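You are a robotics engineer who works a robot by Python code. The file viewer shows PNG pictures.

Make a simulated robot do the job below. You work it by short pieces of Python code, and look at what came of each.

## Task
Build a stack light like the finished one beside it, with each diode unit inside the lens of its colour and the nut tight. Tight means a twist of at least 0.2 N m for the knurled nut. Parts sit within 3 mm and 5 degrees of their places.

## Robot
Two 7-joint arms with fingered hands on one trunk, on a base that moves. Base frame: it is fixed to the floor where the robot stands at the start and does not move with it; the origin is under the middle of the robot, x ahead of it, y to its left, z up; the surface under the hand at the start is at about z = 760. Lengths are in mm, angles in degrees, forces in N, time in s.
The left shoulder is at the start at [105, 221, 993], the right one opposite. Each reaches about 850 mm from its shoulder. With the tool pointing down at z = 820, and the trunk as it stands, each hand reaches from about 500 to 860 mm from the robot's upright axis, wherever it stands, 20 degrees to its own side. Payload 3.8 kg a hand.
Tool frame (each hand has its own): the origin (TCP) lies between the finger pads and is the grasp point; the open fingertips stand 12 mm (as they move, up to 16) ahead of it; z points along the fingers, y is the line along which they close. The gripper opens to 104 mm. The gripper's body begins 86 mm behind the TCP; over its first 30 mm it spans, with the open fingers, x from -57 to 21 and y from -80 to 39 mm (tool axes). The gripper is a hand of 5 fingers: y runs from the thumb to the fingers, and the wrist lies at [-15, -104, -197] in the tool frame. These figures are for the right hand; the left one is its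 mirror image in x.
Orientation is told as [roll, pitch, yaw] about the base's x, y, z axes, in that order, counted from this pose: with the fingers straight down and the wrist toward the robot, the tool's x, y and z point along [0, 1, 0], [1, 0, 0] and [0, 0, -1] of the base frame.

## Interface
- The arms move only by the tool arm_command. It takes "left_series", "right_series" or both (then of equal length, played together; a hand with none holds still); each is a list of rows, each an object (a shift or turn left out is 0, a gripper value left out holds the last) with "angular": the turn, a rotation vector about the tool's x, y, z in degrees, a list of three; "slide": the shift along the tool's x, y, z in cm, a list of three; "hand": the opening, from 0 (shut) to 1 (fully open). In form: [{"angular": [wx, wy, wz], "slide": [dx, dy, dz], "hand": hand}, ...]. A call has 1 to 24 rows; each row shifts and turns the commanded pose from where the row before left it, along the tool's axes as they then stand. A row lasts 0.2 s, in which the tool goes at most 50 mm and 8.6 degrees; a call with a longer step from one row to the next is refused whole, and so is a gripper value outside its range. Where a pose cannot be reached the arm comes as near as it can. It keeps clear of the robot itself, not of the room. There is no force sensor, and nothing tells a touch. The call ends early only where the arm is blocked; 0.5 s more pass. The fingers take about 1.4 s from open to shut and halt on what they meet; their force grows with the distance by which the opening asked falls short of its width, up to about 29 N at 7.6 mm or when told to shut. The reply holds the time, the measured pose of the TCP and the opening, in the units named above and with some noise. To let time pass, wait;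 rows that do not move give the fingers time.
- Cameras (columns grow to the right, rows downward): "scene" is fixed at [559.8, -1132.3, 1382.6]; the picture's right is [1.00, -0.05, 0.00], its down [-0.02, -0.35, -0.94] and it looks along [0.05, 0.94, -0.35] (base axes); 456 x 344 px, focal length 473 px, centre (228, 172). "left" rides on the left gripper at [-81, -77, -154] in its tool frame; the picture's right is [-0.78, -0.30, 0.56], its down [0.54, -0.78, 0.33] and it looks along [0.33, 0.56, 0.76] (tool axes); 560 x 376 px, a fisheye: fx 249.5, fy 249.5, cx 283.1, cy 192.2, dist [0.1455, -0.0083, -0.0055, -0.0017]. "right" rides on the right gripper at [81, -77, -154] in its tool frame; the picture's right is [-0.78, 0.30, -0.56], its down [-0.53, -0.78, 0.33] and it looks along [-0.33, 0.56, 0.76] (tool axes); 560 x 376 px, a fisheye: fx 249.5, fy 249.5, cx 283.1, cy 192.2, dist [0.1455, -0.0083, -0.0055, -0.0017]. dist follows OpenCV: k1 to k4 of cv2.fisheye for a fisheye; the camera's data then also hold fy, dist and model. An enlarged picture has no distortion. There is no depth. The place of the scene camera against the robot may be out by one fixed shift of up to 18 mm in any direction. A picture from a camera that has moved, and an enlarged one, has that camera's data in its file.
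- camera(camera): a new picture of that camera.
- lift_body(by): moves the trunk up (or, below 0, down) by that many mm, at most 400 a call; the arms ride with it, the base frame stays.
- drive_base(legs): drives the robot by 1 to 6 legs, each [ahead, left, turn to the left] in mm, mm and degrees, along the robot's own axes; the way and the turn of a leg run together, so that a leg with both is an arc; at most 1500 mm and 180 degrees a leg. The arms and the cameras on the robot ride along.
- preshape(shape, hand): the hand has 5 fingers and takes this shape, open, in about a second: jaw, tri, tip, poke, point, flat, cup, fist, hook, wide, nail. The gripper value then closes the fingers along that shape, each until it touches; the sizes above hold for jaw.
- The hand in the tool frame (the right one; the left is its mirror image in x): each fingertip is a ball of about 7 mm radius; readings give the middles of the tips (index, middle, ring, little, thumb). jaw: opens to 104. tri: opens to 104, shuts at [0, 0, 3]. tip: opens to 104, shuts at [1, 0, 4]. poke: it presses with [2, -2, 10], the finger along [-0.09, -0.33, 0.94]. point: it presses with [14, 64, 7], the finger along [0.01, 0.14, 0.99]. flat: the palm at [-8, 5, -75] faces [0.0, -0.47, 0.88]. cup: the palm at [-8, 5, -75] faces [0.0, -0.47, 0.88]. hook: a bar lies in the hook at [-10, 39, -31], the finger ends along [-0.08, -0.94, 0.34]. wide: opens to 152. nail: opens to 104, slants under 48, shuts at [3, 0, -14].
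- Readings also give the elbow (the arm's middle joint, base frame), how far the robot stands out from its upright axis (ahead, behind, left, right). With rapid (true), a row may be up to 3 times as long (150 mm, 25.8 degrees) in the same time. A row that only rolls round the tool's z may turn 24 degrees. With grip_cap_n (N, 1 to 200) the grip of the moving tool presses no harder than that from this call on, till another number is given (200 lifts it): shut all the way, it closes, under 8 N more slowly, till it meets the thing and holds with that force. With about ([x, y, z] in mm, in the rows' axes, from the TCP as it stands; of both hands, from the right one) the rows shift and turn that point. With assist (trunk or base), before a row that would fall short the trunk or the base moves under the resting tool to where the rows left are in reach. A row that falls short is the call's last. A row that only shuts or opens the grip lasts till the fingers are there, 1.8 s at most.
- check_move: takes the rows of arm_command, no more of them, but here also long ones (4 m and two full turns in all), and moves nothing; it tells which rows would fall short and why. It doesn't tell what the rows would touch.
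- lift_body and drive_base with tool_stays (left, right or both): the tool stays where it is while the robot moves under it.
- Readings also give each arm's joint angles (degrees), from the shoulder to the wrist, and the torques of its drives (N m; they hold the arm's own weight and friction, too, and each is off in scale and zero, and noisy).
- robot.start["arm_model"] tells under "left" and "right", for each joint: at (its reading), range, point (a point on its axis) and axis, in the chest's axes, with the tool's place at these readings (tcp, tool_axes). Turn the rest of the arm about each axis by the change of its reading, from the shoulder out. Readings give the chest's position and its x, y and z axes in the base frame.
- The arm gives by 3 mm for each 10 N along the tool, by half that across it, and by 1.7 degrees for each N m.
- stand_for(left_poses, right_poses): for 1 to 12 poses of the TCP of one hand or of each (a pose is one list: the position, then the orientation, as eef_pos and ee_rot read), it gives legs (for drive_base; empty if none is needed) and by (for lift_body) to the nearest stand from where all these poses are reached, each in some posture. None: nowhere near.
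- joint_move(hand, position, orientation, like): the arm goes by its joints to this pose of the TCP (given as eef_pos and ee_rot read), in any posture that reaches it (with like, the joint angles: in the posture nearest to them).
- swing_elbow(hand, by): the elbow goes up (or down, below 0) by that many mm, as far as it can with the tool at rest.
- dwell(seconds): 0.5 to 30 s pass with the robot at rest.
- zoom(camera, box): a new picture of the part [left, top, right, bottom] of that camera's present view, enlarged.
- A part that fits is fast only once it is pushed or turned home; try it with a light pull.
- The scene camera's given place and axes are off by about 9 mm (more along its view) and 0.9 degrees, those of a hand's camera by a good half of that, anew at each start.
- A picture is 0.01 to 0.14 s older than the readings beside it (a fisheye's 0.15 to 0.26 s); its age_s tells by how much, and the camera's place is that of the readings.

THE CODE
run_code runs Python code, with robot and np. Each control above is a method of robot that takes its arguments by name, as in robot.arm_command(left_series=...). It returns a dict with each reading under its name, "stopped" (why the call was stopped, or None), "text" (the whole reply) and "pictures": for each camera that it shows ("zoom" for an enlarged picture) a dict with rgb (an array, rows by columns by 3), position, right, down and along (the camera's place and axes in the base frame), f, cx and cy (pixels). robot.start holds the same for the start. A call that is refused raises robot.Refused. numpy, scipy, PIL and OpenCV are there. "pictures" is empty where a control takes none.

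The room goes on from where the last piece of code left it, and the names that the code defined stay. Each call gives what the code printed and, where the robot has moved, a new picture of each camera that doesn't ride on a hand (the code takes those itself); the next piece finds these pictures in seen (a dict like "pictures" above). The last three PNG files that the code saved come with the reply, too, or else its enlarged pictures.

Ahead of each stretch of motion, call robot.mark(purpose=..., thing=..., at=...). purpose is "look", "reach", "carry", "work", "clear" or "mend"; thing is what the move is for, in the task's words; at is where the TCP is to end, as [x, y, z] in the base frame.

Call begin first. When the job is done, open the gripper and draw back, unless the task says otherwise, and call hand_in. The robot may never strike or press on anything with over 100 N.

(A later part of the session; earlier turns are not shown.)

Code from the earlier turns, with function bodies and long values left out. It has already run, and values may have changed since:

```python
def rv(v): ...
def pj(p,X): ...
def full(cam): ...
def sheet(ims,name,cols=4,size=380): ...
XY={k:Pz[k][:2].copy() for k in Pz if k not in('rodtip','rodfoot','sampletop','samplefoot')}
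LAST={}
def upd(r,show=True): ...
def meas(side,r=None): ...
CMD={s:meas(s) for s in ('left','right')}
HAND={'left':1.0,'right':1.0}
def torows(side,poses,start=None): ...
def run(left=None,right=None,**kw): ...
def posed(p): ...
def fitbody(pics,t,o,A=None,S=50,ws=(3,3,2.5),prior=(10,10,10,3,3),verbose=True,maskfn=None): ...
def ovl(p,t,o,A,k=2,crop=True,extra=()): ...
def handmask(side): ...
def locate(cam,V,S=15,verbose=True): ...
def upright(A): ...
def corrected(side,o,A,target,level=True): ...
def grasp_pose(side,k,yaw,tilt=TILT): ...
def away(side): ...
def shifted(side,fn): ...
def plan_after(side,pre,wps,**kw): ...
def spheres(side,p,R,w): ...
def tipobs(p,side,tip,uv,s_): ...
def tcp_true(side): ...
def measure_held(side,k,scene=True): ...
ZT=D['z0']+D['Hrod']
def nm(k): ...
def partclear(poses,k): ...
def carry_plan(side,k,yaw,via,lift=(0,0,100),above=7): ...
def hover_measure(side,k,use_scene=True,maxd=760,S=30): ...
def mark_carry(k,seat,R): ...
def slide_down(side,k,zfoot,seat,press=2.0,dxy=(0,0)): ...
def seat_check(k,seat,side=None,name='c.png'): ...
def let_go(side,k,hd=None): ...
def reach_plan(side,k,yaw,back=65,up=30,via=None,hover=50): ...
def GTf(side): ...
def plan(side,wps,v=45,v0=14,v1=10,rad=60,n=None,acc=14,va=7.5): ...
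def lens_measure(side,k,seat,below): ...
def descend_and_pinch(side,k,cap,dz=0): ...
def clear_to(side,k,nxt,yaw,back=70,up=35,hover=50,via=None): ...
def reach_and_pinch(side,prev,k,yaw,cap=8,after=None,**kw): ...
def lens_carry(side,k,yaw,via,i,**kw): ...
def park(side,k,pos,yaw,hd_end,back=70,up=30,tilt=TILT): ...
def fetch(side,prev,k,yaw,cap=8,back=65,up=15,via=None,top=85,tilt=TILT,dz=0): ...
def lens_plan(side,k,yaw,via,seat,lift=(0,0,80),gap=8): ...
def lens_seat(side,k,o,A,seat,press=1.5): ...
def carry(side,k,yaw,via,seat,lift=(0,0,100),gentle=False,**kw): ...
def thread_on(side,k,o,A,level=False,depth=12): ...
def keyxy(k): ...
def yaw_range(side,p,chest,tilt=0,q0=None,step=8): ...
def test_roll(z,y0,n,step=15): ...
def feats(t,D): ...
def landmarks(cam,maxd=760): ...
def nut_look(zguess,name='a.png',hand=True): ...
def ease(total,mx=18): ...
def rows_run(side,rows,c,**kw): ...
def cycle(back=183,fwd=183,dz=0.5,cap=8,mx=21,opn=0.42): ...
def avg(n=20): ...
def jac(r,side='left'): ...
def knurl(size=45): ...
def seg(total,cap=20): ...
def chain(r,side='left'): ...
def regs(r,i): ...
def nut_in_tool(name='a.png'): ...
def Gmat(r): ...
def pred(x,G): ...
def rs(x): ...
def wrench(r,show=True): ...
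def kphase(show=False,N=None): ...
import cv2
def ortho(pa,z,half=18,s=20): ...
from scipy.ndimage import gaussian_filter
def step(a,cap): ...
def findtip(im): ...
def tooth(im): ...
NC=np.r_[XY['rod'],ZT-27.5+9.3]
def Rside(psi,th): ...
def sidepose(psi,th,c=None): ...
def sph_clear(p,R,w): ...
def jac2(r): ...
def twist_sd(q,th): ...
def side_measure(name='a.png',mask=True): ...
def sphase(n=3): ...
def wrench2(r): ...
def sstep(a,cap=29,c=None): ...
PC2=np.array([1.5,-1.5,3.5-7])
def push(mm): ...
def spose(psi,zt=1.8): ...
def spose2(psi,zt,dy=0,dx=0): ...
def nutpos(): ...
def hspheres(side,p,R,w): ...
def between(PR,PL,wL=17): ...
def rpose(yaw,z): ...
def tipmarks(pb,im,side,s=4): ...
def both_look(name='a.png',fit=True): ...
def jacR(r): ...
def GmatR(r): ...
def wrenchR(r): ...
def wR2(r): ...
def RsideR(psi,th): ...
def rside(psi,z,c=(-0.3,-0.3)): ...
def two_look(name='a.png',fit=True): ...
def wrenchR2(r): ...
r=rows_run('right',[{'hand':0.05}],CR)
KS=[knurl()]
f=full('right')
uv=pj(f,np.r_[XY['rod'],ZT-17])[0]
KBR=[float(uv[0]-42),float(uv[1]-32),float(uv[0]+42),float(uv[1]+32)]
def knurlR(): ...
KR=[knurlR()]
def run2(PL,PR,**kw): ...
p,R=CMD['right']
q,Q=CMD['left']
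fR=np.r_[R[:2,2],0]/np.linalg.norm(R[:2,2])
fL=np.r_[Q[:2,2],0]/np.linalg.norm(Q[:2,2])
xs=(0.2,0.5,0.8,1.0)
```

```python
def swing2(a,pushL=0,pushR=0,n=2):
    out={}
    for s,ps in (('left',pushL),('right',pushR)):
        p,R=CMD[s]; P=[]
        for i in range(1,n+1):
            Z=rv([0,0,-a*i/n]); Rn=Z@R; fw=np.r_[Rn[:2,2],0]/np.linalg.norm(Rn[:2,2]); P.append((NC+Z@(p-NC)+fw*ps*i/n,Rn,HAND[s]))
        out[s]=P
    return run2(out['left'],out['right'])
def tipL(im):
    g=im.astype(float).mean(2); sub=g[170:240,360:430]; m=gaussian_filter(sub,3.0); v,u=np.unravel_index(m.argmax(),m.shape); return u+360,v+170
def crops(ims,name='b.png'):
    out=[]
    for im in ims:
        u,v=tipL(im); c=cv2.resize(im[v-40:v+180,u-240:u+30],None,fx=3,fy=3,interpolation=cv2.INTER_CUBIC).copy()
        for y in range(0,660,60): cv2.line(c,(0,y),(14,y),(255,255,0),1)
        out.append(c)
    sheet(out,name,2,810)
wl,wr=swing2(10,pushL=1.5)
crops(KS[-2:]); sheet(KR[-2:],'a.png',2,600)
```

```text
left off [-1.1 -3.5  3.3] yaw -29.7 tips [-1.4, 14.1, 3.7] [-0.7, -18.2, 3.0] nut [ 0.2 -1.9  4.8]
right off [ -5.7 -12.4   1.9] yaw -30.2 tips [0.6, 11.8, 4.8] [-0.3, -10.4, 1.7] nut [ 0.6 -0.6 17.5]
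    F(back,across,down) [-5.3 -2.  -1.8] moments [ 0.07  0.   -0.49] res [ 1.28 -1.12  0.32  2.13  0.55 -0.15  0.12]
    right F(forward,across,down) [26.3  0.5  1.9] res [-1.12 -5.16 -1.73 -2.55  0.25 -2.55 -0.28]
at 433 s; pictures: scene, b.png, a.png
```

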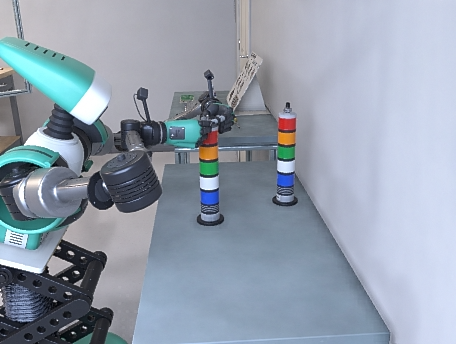

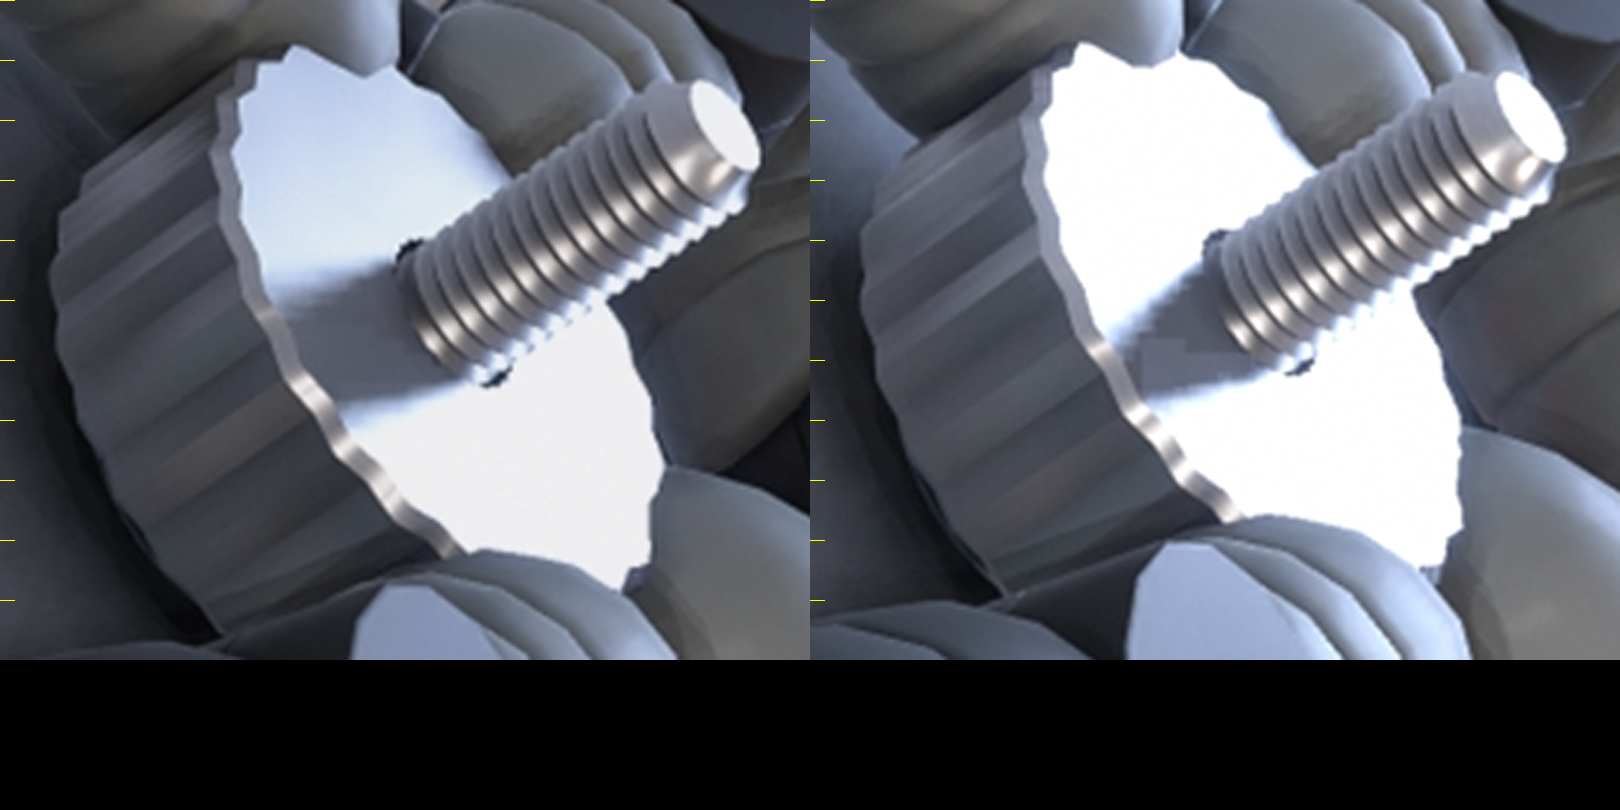

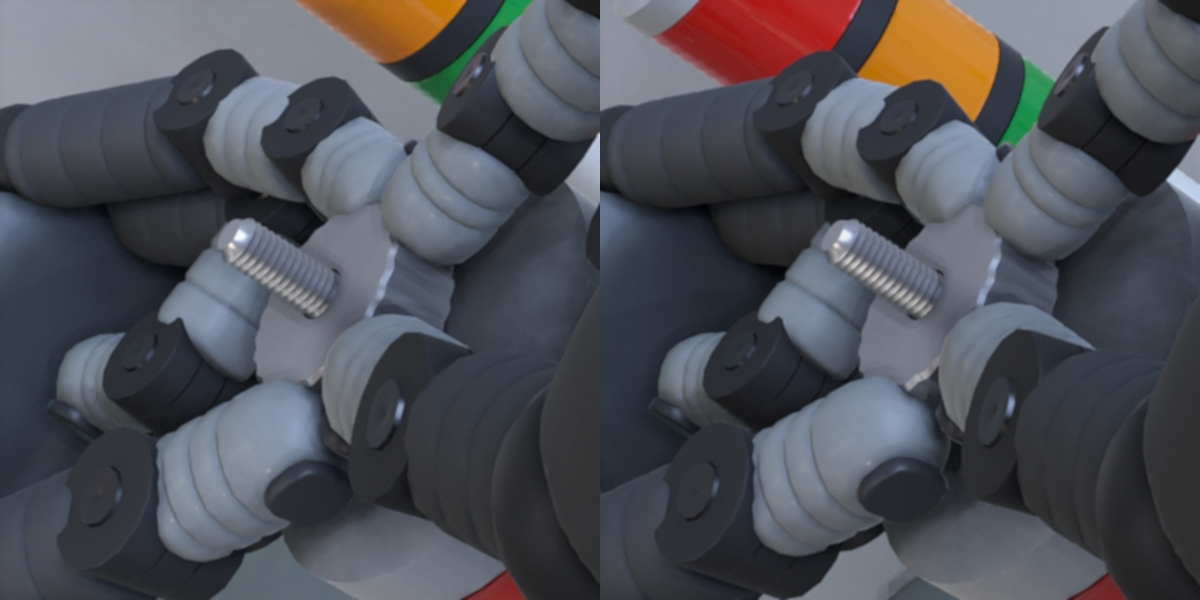

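```python
wl,wr=swing2(10,pushL=0,pushR=0)
crops(KS[-2:]); sheet(KR[-2:],'a.png',2,600)
```

```text
left off [-1.6 -2.8  4.1] yaw -39.6 tips [-1.7, 14.3, 3.5] [-0.7, -18.2, 3.0] nut [ 1.  -1.7  5.3]
right off [ -8.7 -11.6   2.6] yaw -40.1 tips [0.6, 11.8, 4.8] [-1.8, -9.8, 2.5] nut [-0.  -0.1 18.4]
    F(back,across,down) [-6.1 -3.4 -0.1] moments [-0.06  0.   -0.1 ] res [-0.01 -1.71 -0.03  2.8   0.64 -0.97 -0.11]
    right F(forward,across,down) [27.9 -0.3  0.3] res [-1.16 -3.48 -0.96 -4.41 -0.2  -2.84 -0.24]
at 434 s; pictures: scene, b.png, a.png
```

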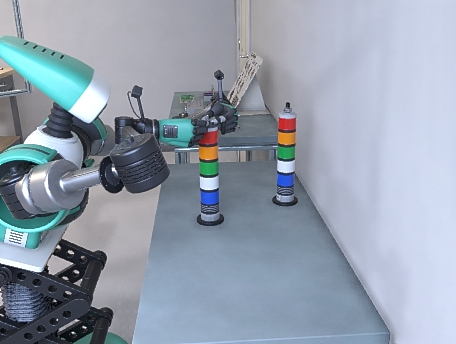

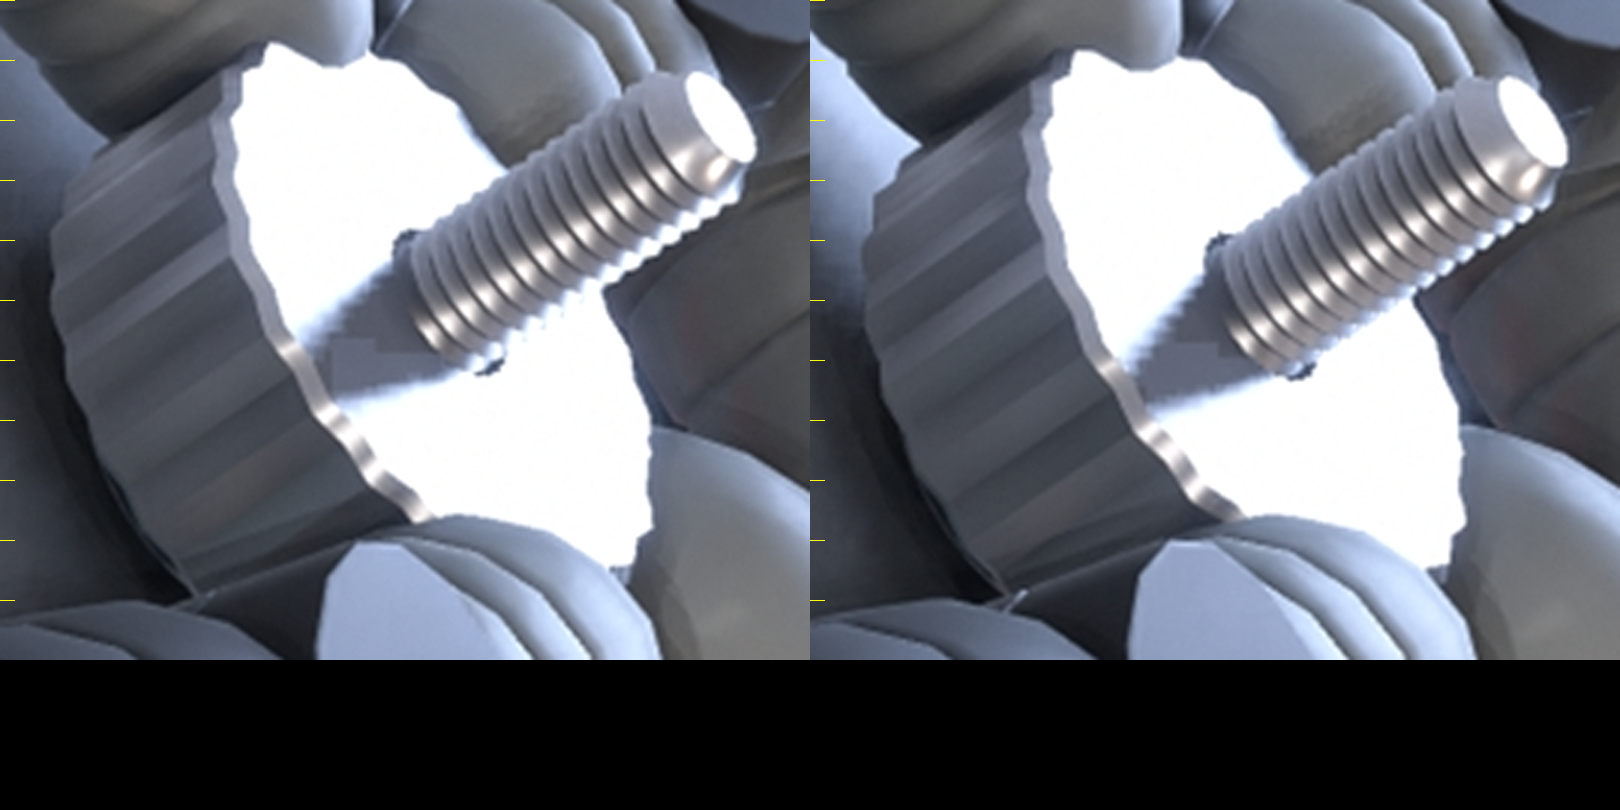

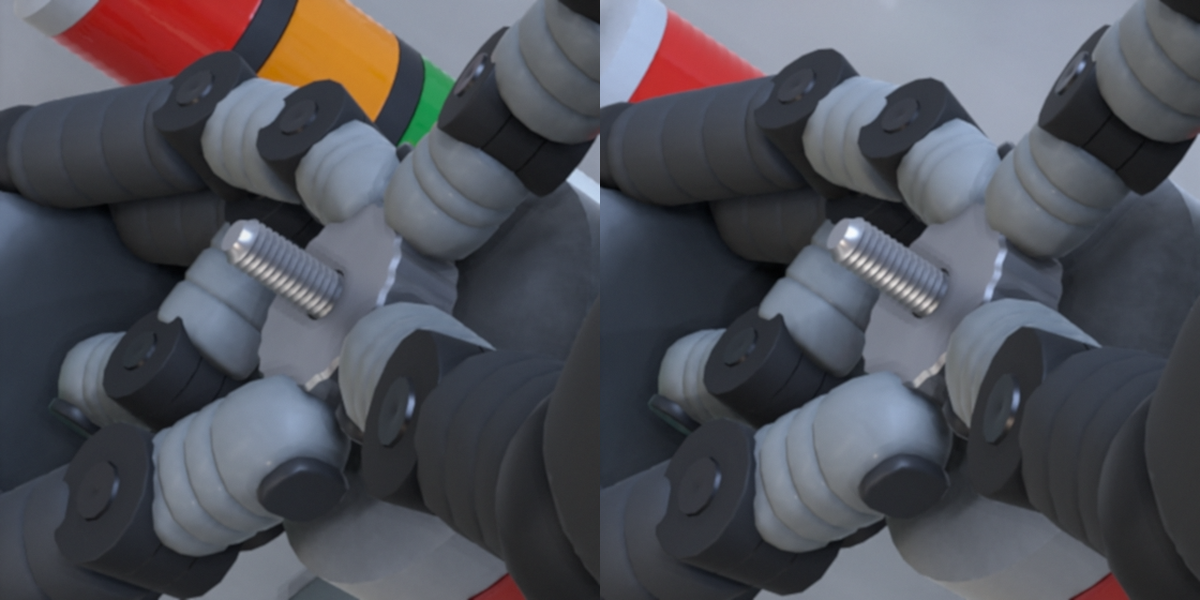

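```python
wl,wr=swing2(10,pushL=0,pushR=-0.5); print(LAST['right_joint angles'],LAST['left_joint angles'])
crops(KS[-2:]); sheet(KR[-2:],'a.png',2,600)
```

```text
left off [-0.5 -1.9  3.7] yaw -49.7 tips [-1.4, 12.8, 3.3] [-0.7, -18.2, 3.0] nut [ 0.4 -2.2  6.8]
right off [-10.1  -9.7   2.6] yaw -49.8 tips [0.6, 11.8, 4.8] [-2.8, -9.3, 1.8] nut [ 0.  -0.2 18.5]
    F(back,across,down) [-5.3 -0.3  0.8] moments [-0.05  0.01  0.2 ] res [ 0.13 -1.73 -0.83  2.1   0.26 -0.76 -0.13]
    right F(forward,across,down) [25.9 -3.2  0.7] res [-1.49 -2.7  -0.73 -4.33 -0.48 -3.07 -0.21]
[136.9, 15.7, -91.9, 129.1, -147.2, 105.8, 10.2] [84.2, 42.9, -37.7, 82.9, 144.3, -81.9, 27.1]
at 435 s; pictures: scene, b.png, a.png
```

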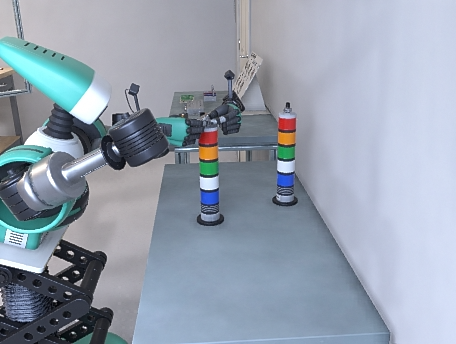

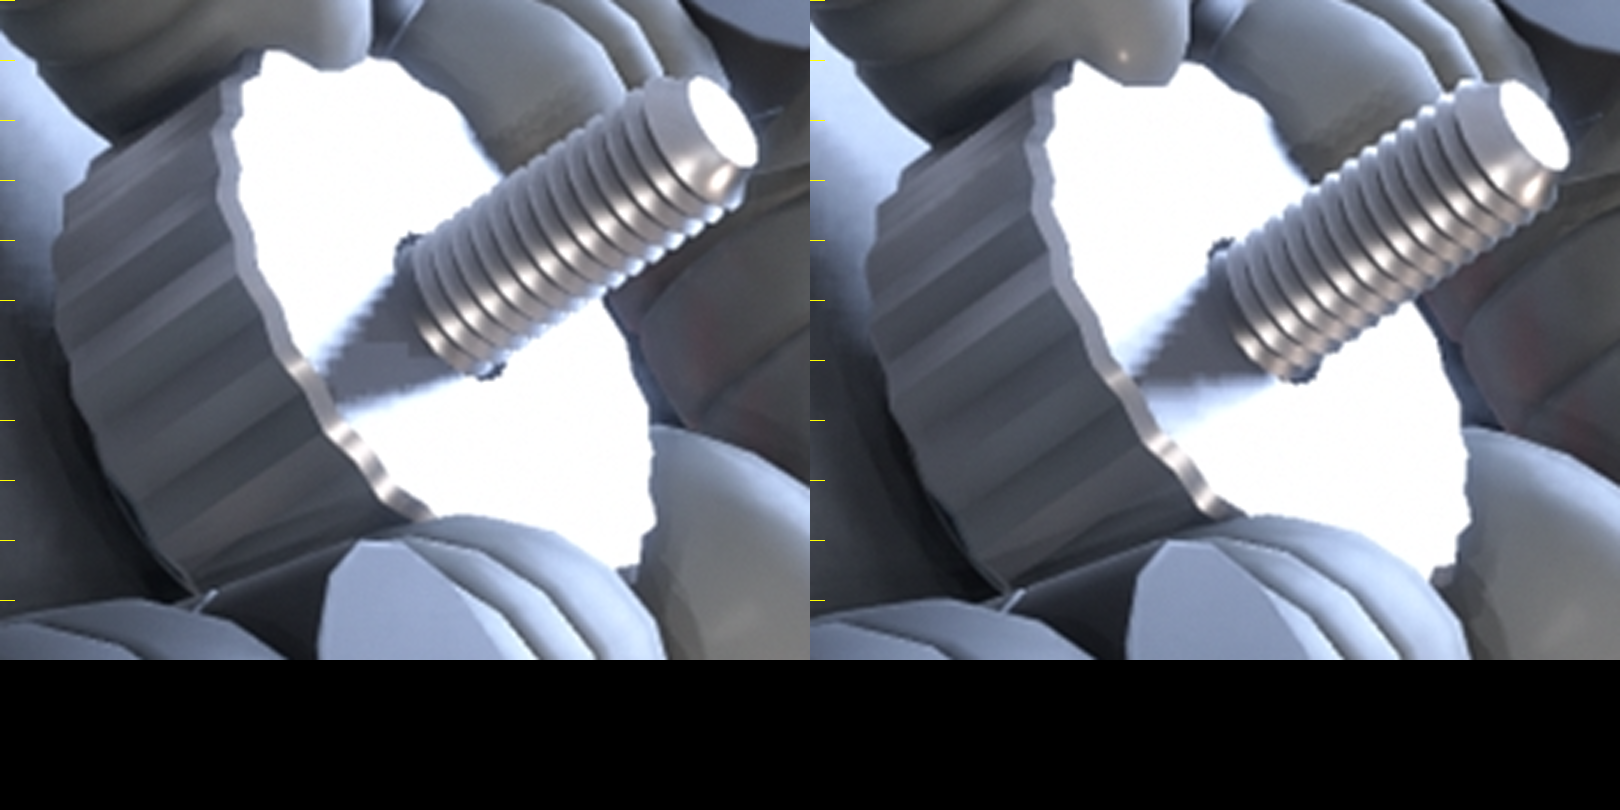

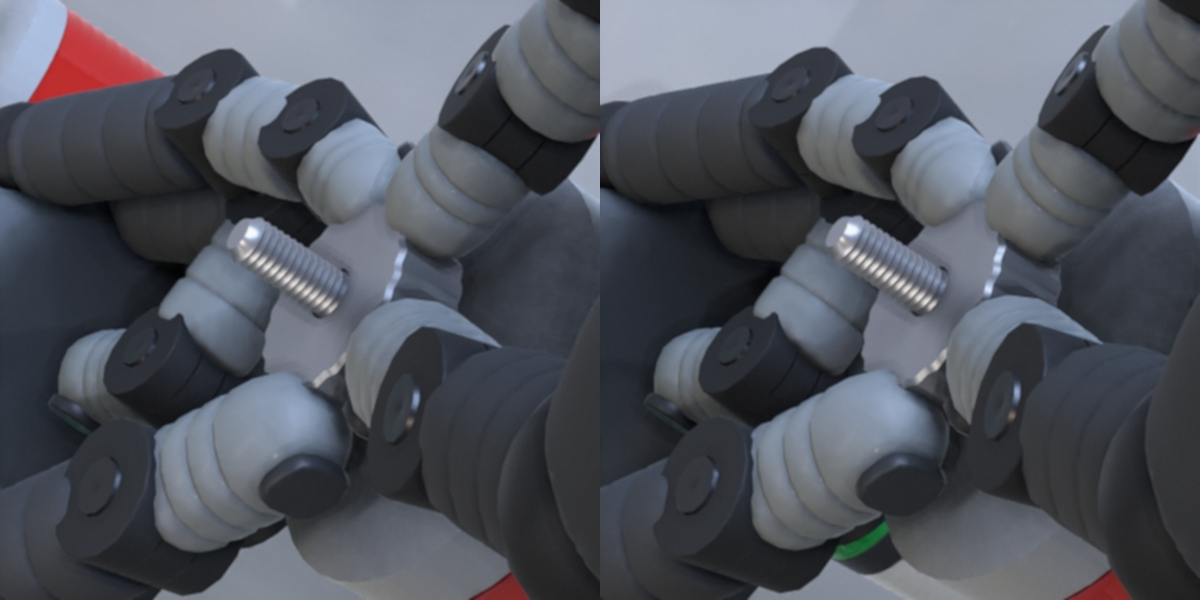

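```python
p,R=CMD['right']; ax=R.T@np.array([0,0,-1.0]); c=R.T@(NC-p)
print(robot.check_move(right_series=[{'angular':(ax*4).tolist()}]*3)['text'][:160])
wl,wr=swing2(8,pushL=2.0,pushR=-0.5); print(LAST['right_joint angles'],LAST['left_joint angles'])
crops(KS[-2:]); sheet(KR[-2:],'a.png',2,600)
```

```text
every row is in reach
right fingertips at the last pose, as now bent (base frame): [[580.0, 183.0, 1063.0], [522.0, 170.0, 1060.0], [511.0, 169.0, 1044.0], [504
left off [ 0.7 -0.3  5.5] yaw -57.5 tips [-1.4, 12.8, 3.3] [0.3, -18.6, 2.7] nut [ 2.2 -1.7  7. ]
right off [-10.6  -7.3   1.6] yaw -58.0 tips [0.6, 11.8, 4.8] [-1.4, -8.5, 1.4] nut [ 1.   0.1 17.7]
    F(back,across,down) [-10.   -2.4   0.7] moments [-0.03 -0.02 -0.45] res [ 0.3  -1.52 -0.71  3.11  0.45 -0.96 -0.09]
    right F(forward,across,down) [25.9 -1.6  1.3] res [-1.27 -0.41 -2.3  -4.62 -0.74 -2.85 -0.18]
[140.6, 8.6, -93.5, 123.8, -140.7, 113.1, 15.2] [87.8, 37.2, -39.4, 74.8, 145.3, -90.5, 24.9]
at 436 s; pictures: scene, b.png, a.png
```

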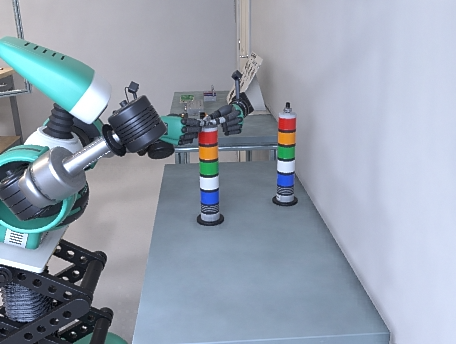

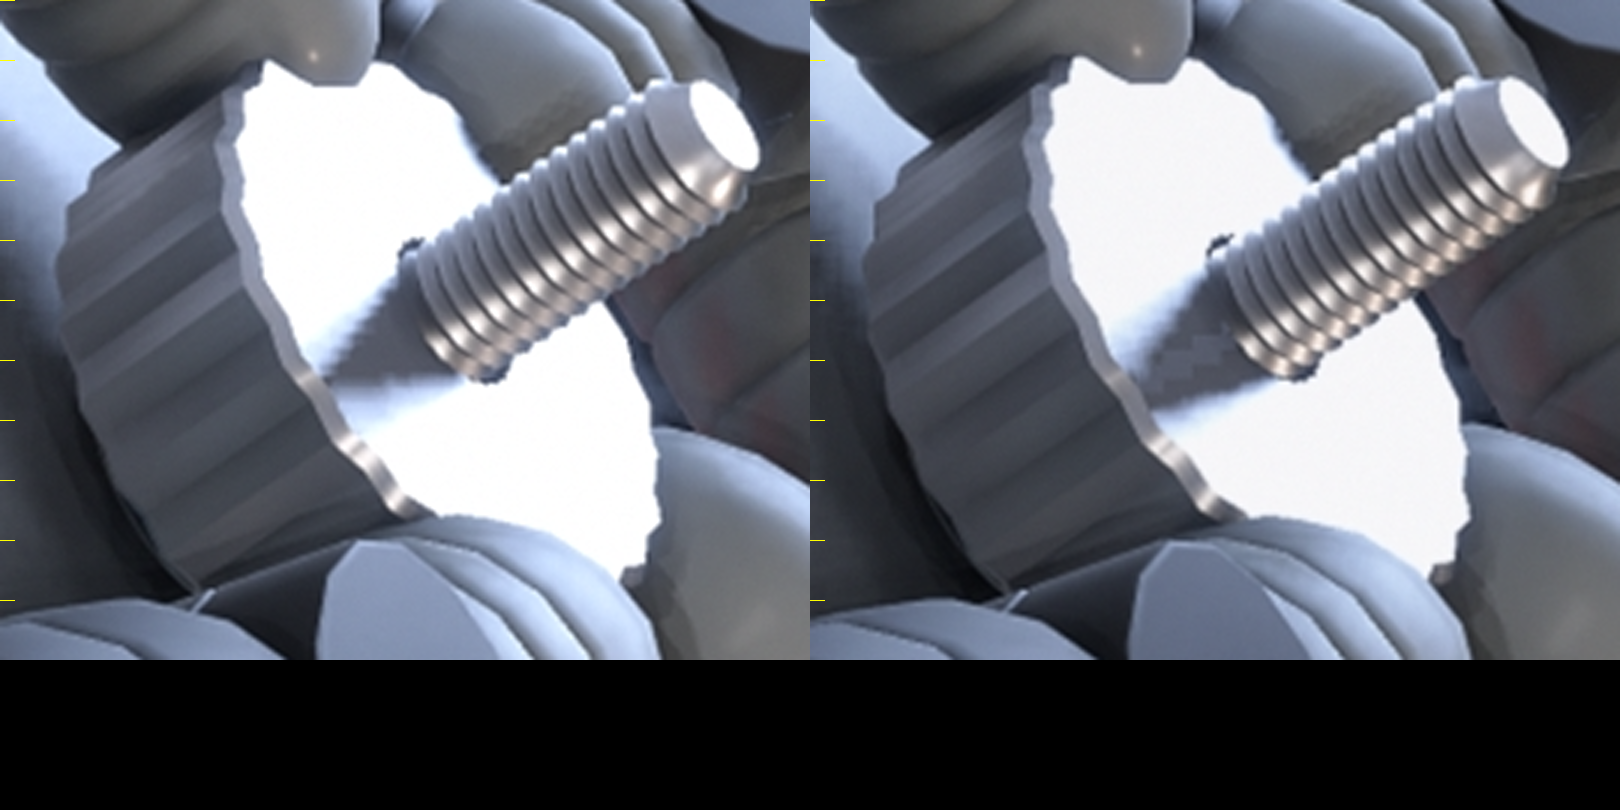

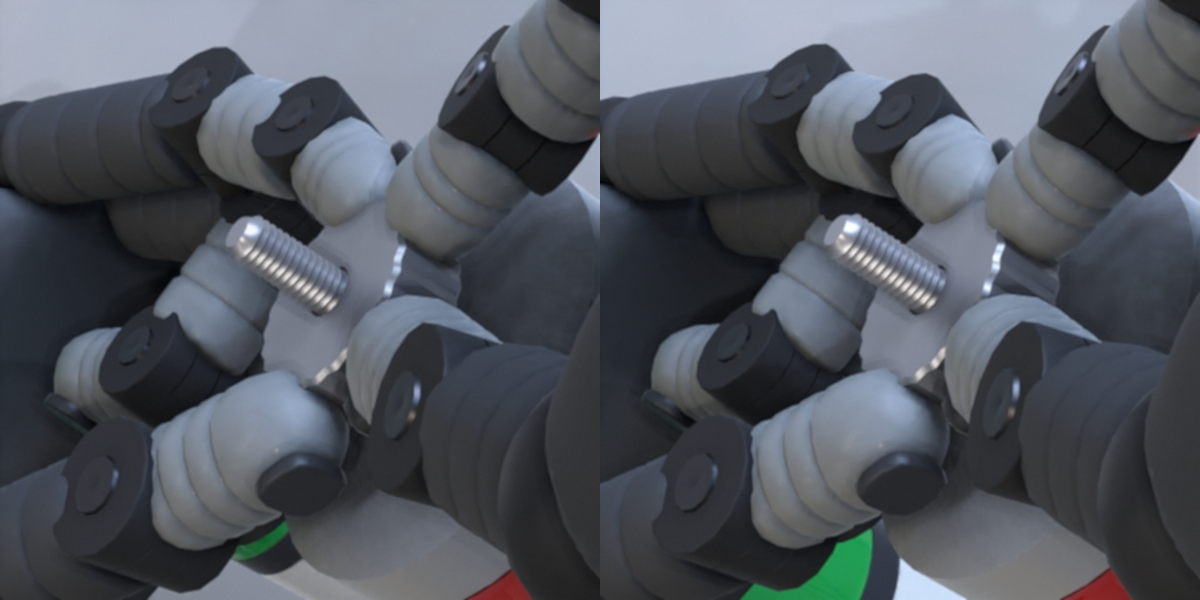

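```python
def fwd(R): return np.r_[R[:2,2],0]/np.linalg.norm(R[:2,2])
p,R=CMD['right']; q,Q=CMD['left']
p1=p-fwd(R)*21+[0,0,2.0]; q1=q+fwd(Q)*1.0+[0,0,1.0]
PL=[(q+(q1-q)*x,Q,h_) for x,h_ in ((0.3,0.12),(0.6,0.24),(0.9,0.34),(1,0.37))]; PR=[(p+(p1-p)*x,R,0.05) for x in (0.2,0.55,0.85,1)]
for x in np.cumsum(ease(42,7.5)):
    Z=rv([0,0,x]); PL.append((NC+Z@(q1-NC),Z@Q,0.37)); PR.append((NC+Z@(p1-NC),Z@R,0.05))
PL.append(PL[-1]); PR.append(PR[-1])
rr=robot.check_move(right_series=torows('right',PR),left_series=torows('left',PL)); print(rr['text'][:60]); assert rr['text'].startswith('every row')
robot.mark(purpose='work',thing='knurled nut',at=PL[-1][0].round(1).tolist())
wl,wr=run2(PL,PR); print(LAST['right_joint angles'],LAST['left_joint angles'])
two_look()
```

```text
every row is in reach
left fingertips at the last pose, as n
left off [-1.4 -1.2  1.6] yaw -15.8 tips [-0.2, 26.6, 4.8] [-0.3, -27.2, 3.1] nut [-0.4 -0.   3.7]
right off [-1.5  0.2 -0. ] yaw -15.9 tips [1.4, 8.6, 3.8] [-0.7, -11.8, 2.9] nut [ 1.5  2.3 26.1]
    F(back,across,down) [-0.8 -0.6  0.1] moments [ 0.01  0.01 -0.29] res [-0.18 -0.25  0.09  0.25 -0.06  0.02  0.02]
    right F(forward,across,down) [ 1.3  0.2 -0.6] res [ 0.22 -0.34  0.24 -0.17 -0.19  0.03 -0.  ]
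[142.1, 46.5, -103.0, 137.5, -157.5, 49.5, 3.3] [70.2, 70.0, -31.8, 117.0, 135.6, -40.0, 43.2]
left nut by the readings [-0.4 -0.   3.7]
   by the camera [-0.27 -1.22  5.17] ray [0.4  0.4  0.82]
right nut by the readings [ 1.5  2.3 26.1]
   by the camera [ 3.11 -0.85 21.91] ray [-0.36  0.36  0.86]
at 440 s; pictures: scene, a.png
```

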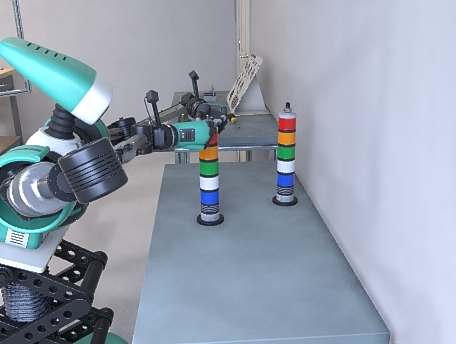

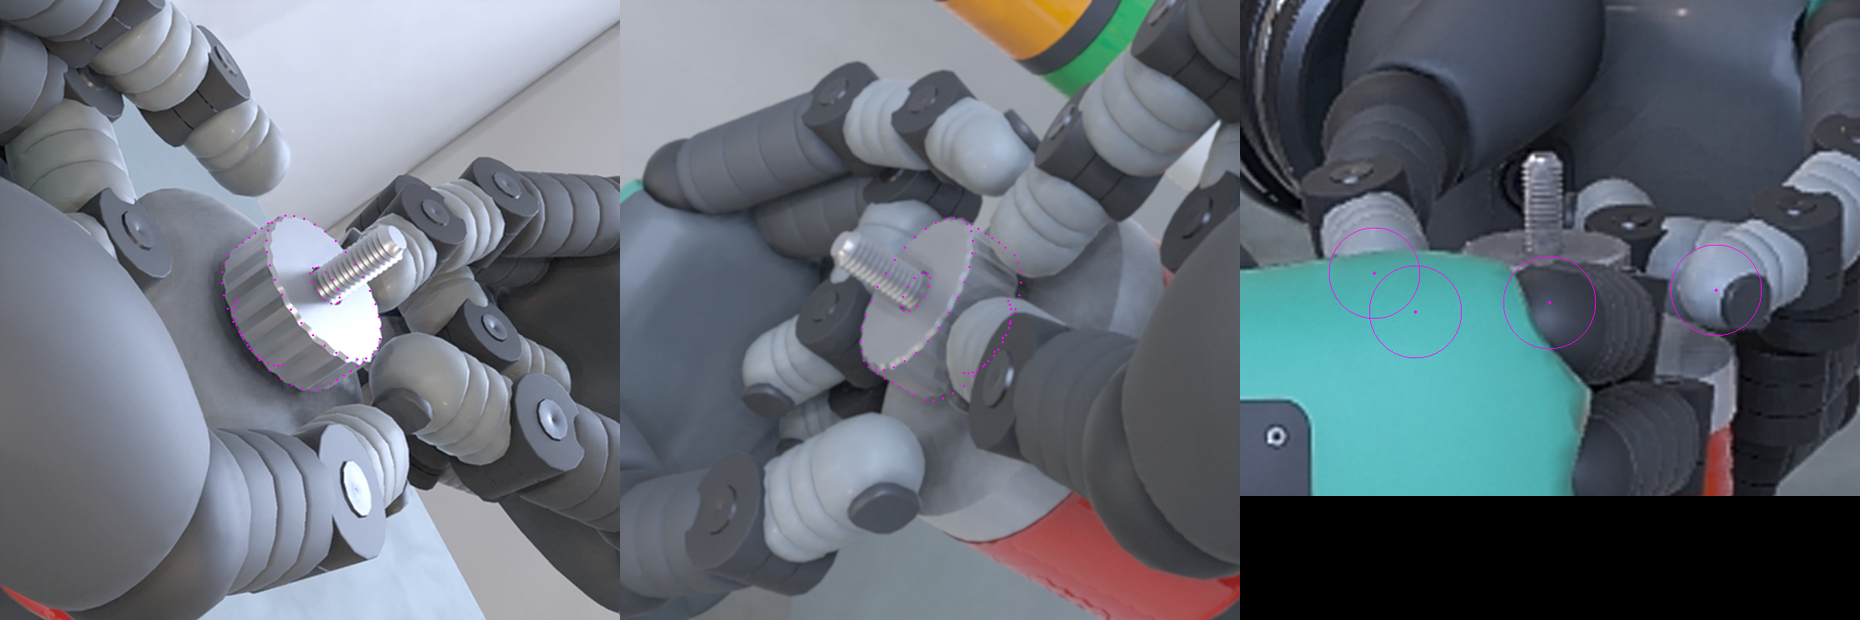

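```python
q,Q=CMD['left']
r=rows_run('left',[{'slide':(Q.T@np.array([0,0,0.08])).tolist(),'hand':0.33},{'hand':0.0}],PC2,grip_cap_n=29); wrench2(r)
p,R=CMD['right']; q,Q=CMD['left']
PR=[(p+fwd(R)*x+[0,0,-2.0*max(0,x-4.5)/17],R,0.05) for x in (2,4.5,9,14,18.5,21.5)]; PL=[(q+fwd(Q)*x+[0,0,x/6],Q,0.0) for x in (0,0,-1.0,-2.1,-3.1,-3.8)]
wl,wr=run2(PL,PR)
sheet([KS[-1],KR[-1]],'a.png',2,600)
```

```text
t=441.3 at [ 574.9  197.2 1064. ] off [-1.56 -1.43  1.32] rot [ 0.07 -0.12  0.1 ] yaw -15.9 open 22.4 tips [-0.7, 15.1, 3.1] [-0.1, -18.3, 2.3] torques [10.76, 4.72, 7.35, 0.16, 0.41, 1.29, 0.12]
    F(back,across,down) [ 1.   0.4 -0.4] moments [-0.01  0.   -0.29] res [ 0.13  0.46  0.32 -0.8  -0.16  0.38  0.04]
left off [-3.3 -4.8  3.4] yaw -15.9 tips [-0.7, 15.1, 3.1] [0.7, -18.5, 2.1] nut [1.5 0.9 3.8]
right off [ -3.3 -13.5   1.3] yaw -16.4 tips [1.0, 9.8, 5.0] [-0.8, -11.8, 4.7] nut [ 1.2  0.1 18.2]
    F(back,across,down) [-0.6  0.9 -2.9] moments [-0.05  0.01  0.06] res [ 0.99 -0.47  1.13 -0.02  0.33  0.52  0.07]
    right F(forward,across,down) [25.1  1.4  1.2] res [-0.63 -6.84  0.67  0.24 -0.27 -2.33 -0.21]
at 443 s; pictures: scene, a.png
```

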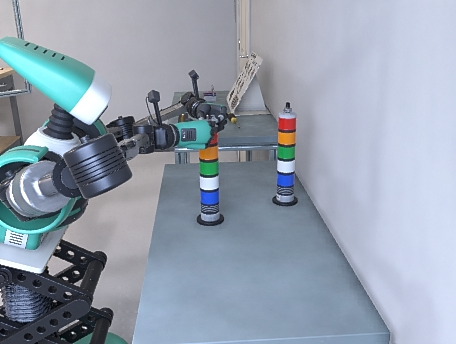

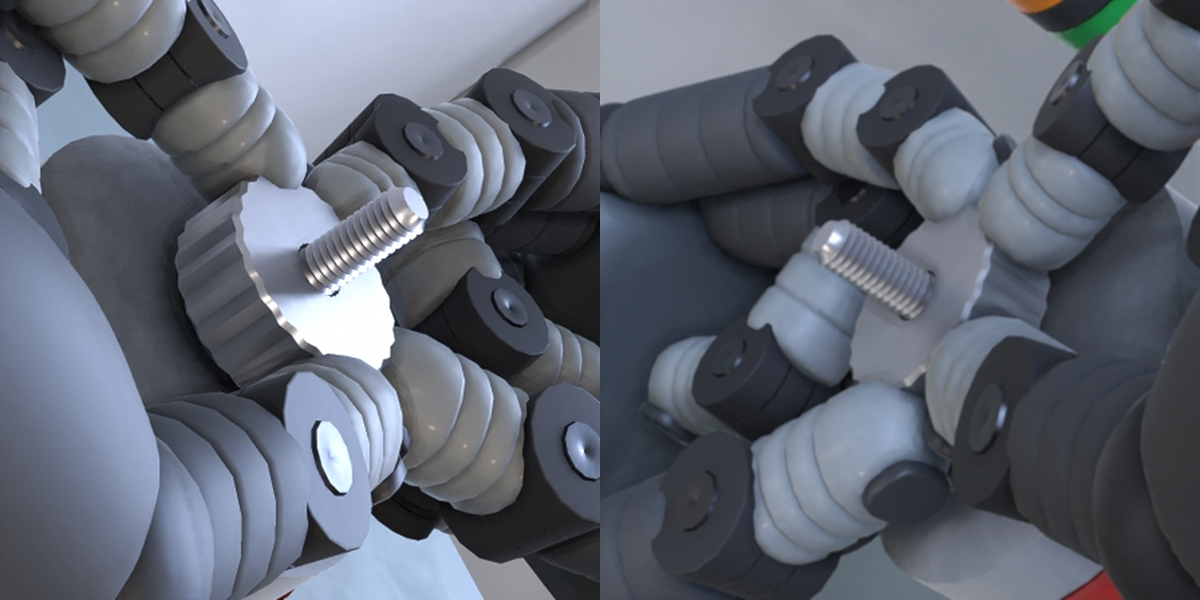

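```python
def swing2(a,pushL=0,pushR=0,n=2,dzL=0,dzR=0):
    out={}
    for s,ps,dz in (('left',pushL,dzL),('right',pushR,dzR)):
        p,R=CMD[s]; P=[]
        for i in range(1,n+1):
            Z=rv([0,0,-a*i/n]); Rn=Z@R; P.append((NC+Z@(p-NC)+(fwd(Rn)*ps+[0,0,dz])*i/n,Rn,HAND[s]))
        out[s]=P
    return run2(out['left'],out['right'])
def steady(wl,wr):
    z=(meas('left')[1].T@(NC-meas('left')[0]))[2]; tl=np.array(LAST['left_fingertips']); tr=np.array(LAST['right_fingertips'])
    return 1.5<z<9 and -14<wl[0]<5 and abs(tr[4,0])<4.5 and abs(tr[0,0])<3.5 and abs(tl[0,0])<3.5 and 15<wr[0]<34
wl,wr=swing2(10,pushL=0.5,pushR=-0.5,dzL=-1.2)
if steady(wl,wr): wl,wr=swing2(10)
def crops(ims,name='b.png',cols=3,w=620):
    out=[]
    for im in ims:
        g=im.astype(float).mean(2); m=gaussian_filter(g[170:225,370:420],3.0); v,u=np.unravel_index(m.argmax(),m.shape); u+=370; v+=170
        out.append(cv2.resize(im[v-40:v+180,u-240:u+30],None,fx=3,fy=3,interpolation=cv2.INTER_CUBIC))
    sheet(out,name,cols,w)
crops(KS[-3:],cols=2,w=810)
```

```text
left off [-0.9 -2.5  4.2] yaw -25.8 tips [-0.7, 15.1, 3.1] [0.5, -18.0, 2.4] nut [ 0.9 -1.3  6.1]
right off [ -3.9 -10.8   0.6] yaw -26.2 tips [0.6, 13.3, 5.6] [-0.8, -11.1, 2.9] nut [ 1.9 -0.6 16.2]
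    F(back,across,down) [-2.5 -0.2 -1.8] moments [-0.04  0.03 -0.38] res [ 0.96 -0.85  0.72  0.71  0.21  0.32  0.04]
    right F(forward,across,down) [27.9  2.3  1. ] res [-1.43 -5.46  0.11 -2.67 -0.41 -2.3  -0.15]
left off [-1.4 -1.8  3.8] yaw -35.7 tips [-2.1, 13.4, 2.7] [-0.6, -17.8, 1.8] nut [ 0.4 -0.9  6.4]
right off [-8.  -9.5  1.8] yaw -36.1 tips [-0.5, 12.5, 5.0] [-0.9, -10.0, 3.4] nut [ 0.7  1.6 17.2]
    F(back,across,down) [-5.4  2.3 -1.5] moments [ 0.05  0.   -0.06] res [ 0.9  -1.89 -0.38  1.73  0.31  0.15  0.11]
    right F(forward,across,down) [28.7 -0.1  0.7] res [-0.71 -4.59  0.05 -3.96 -0.64 -2.75 -0.27]
at 445 s; pictures: scene, b.png
```

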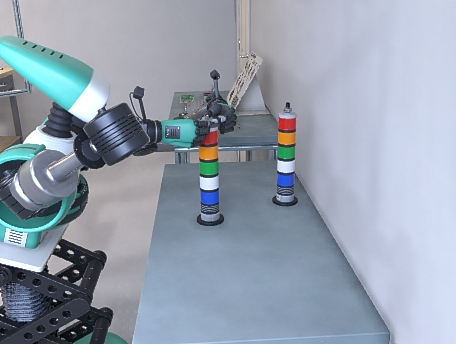

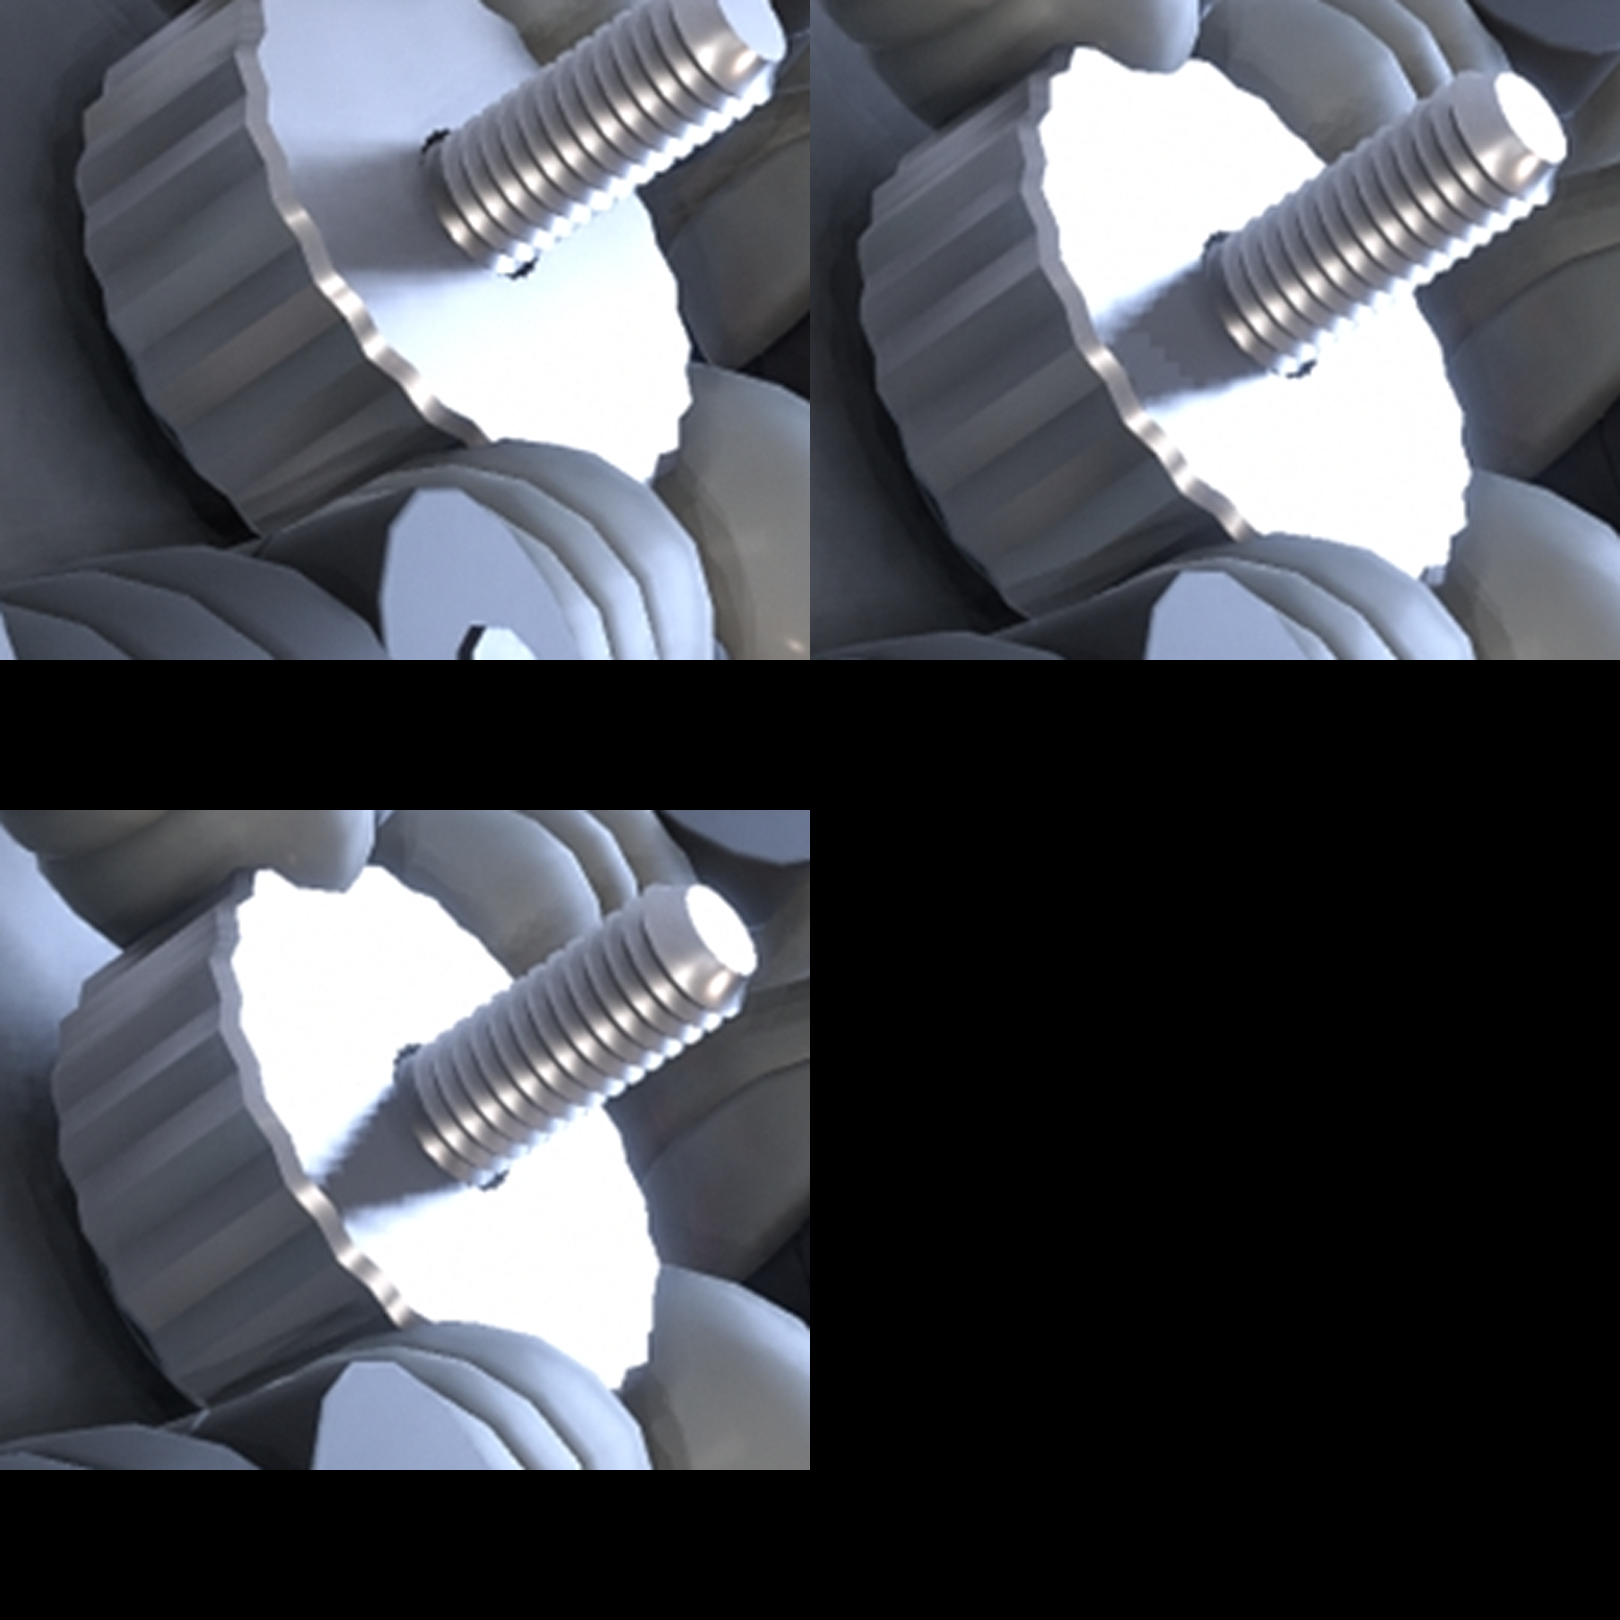

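```python
wl,wr=swing2(11,pushL=1.0,pushR=-0.5)
if steady(wl,wr): wl,wr=swing2(11,pushL=2.0,pushR=-0.5)
crops(KS[-3:],cols=2,w=810)
```

```text
left off [-0.6 -1.   4.6] yaw -46.4 tips [-2.1, 13.4, 2.7] [-0.6, -17.8, 1.8] nut [ 1.2 -1.4  6.7]
right off [ -9.1 -10.2   0.3] yaw -47.1 tips [0.6, 11.2, 3.2] [-0.1, -10.6, 2.8] nut [ 2.5 -0.6 18.9]
    F(back,across,down) [-7.7  1.9 -1.8] moments [ 0.03 -0.01 -0.2 ] res [ 1.14 -2.21 -0.59  2.59  0.5   0.05  0.1 ]
    right F(forward,across,down) [29.6 -2.8 -0. ] res [-0.87 -3.43 -0.33 -4.95 -1.21 -3.18 -0.16]
left off [-0.   0.3  2.9] yaw -57.6 tips [-0.7, 14.1, 2.0] [-1.1, -19.2, 1.9] nut [-0.4 -0.8  5.7]
right off [-9.9 -8.6  0.3] yaw -58.2 tips [2.1, 11.2, 3.8] [1.1, -11.2, 2.7] nut [ 2.4 -1.4 18.6]
    F(back,across,down) [-9.5  3.1 -0.4] moments [0.   0.03 0.2 ] res [ 1.04 -3.8  -1.14  3.23  0.35 -0.42 -0.03]
    right F(forward,across,down) [28.5 -4.9 -1.4] res [-0.63 -1.61 -0.54 -5.33 -1.86 -3.19 -0.17]
at 447 s; pictures: scene, b.png
```

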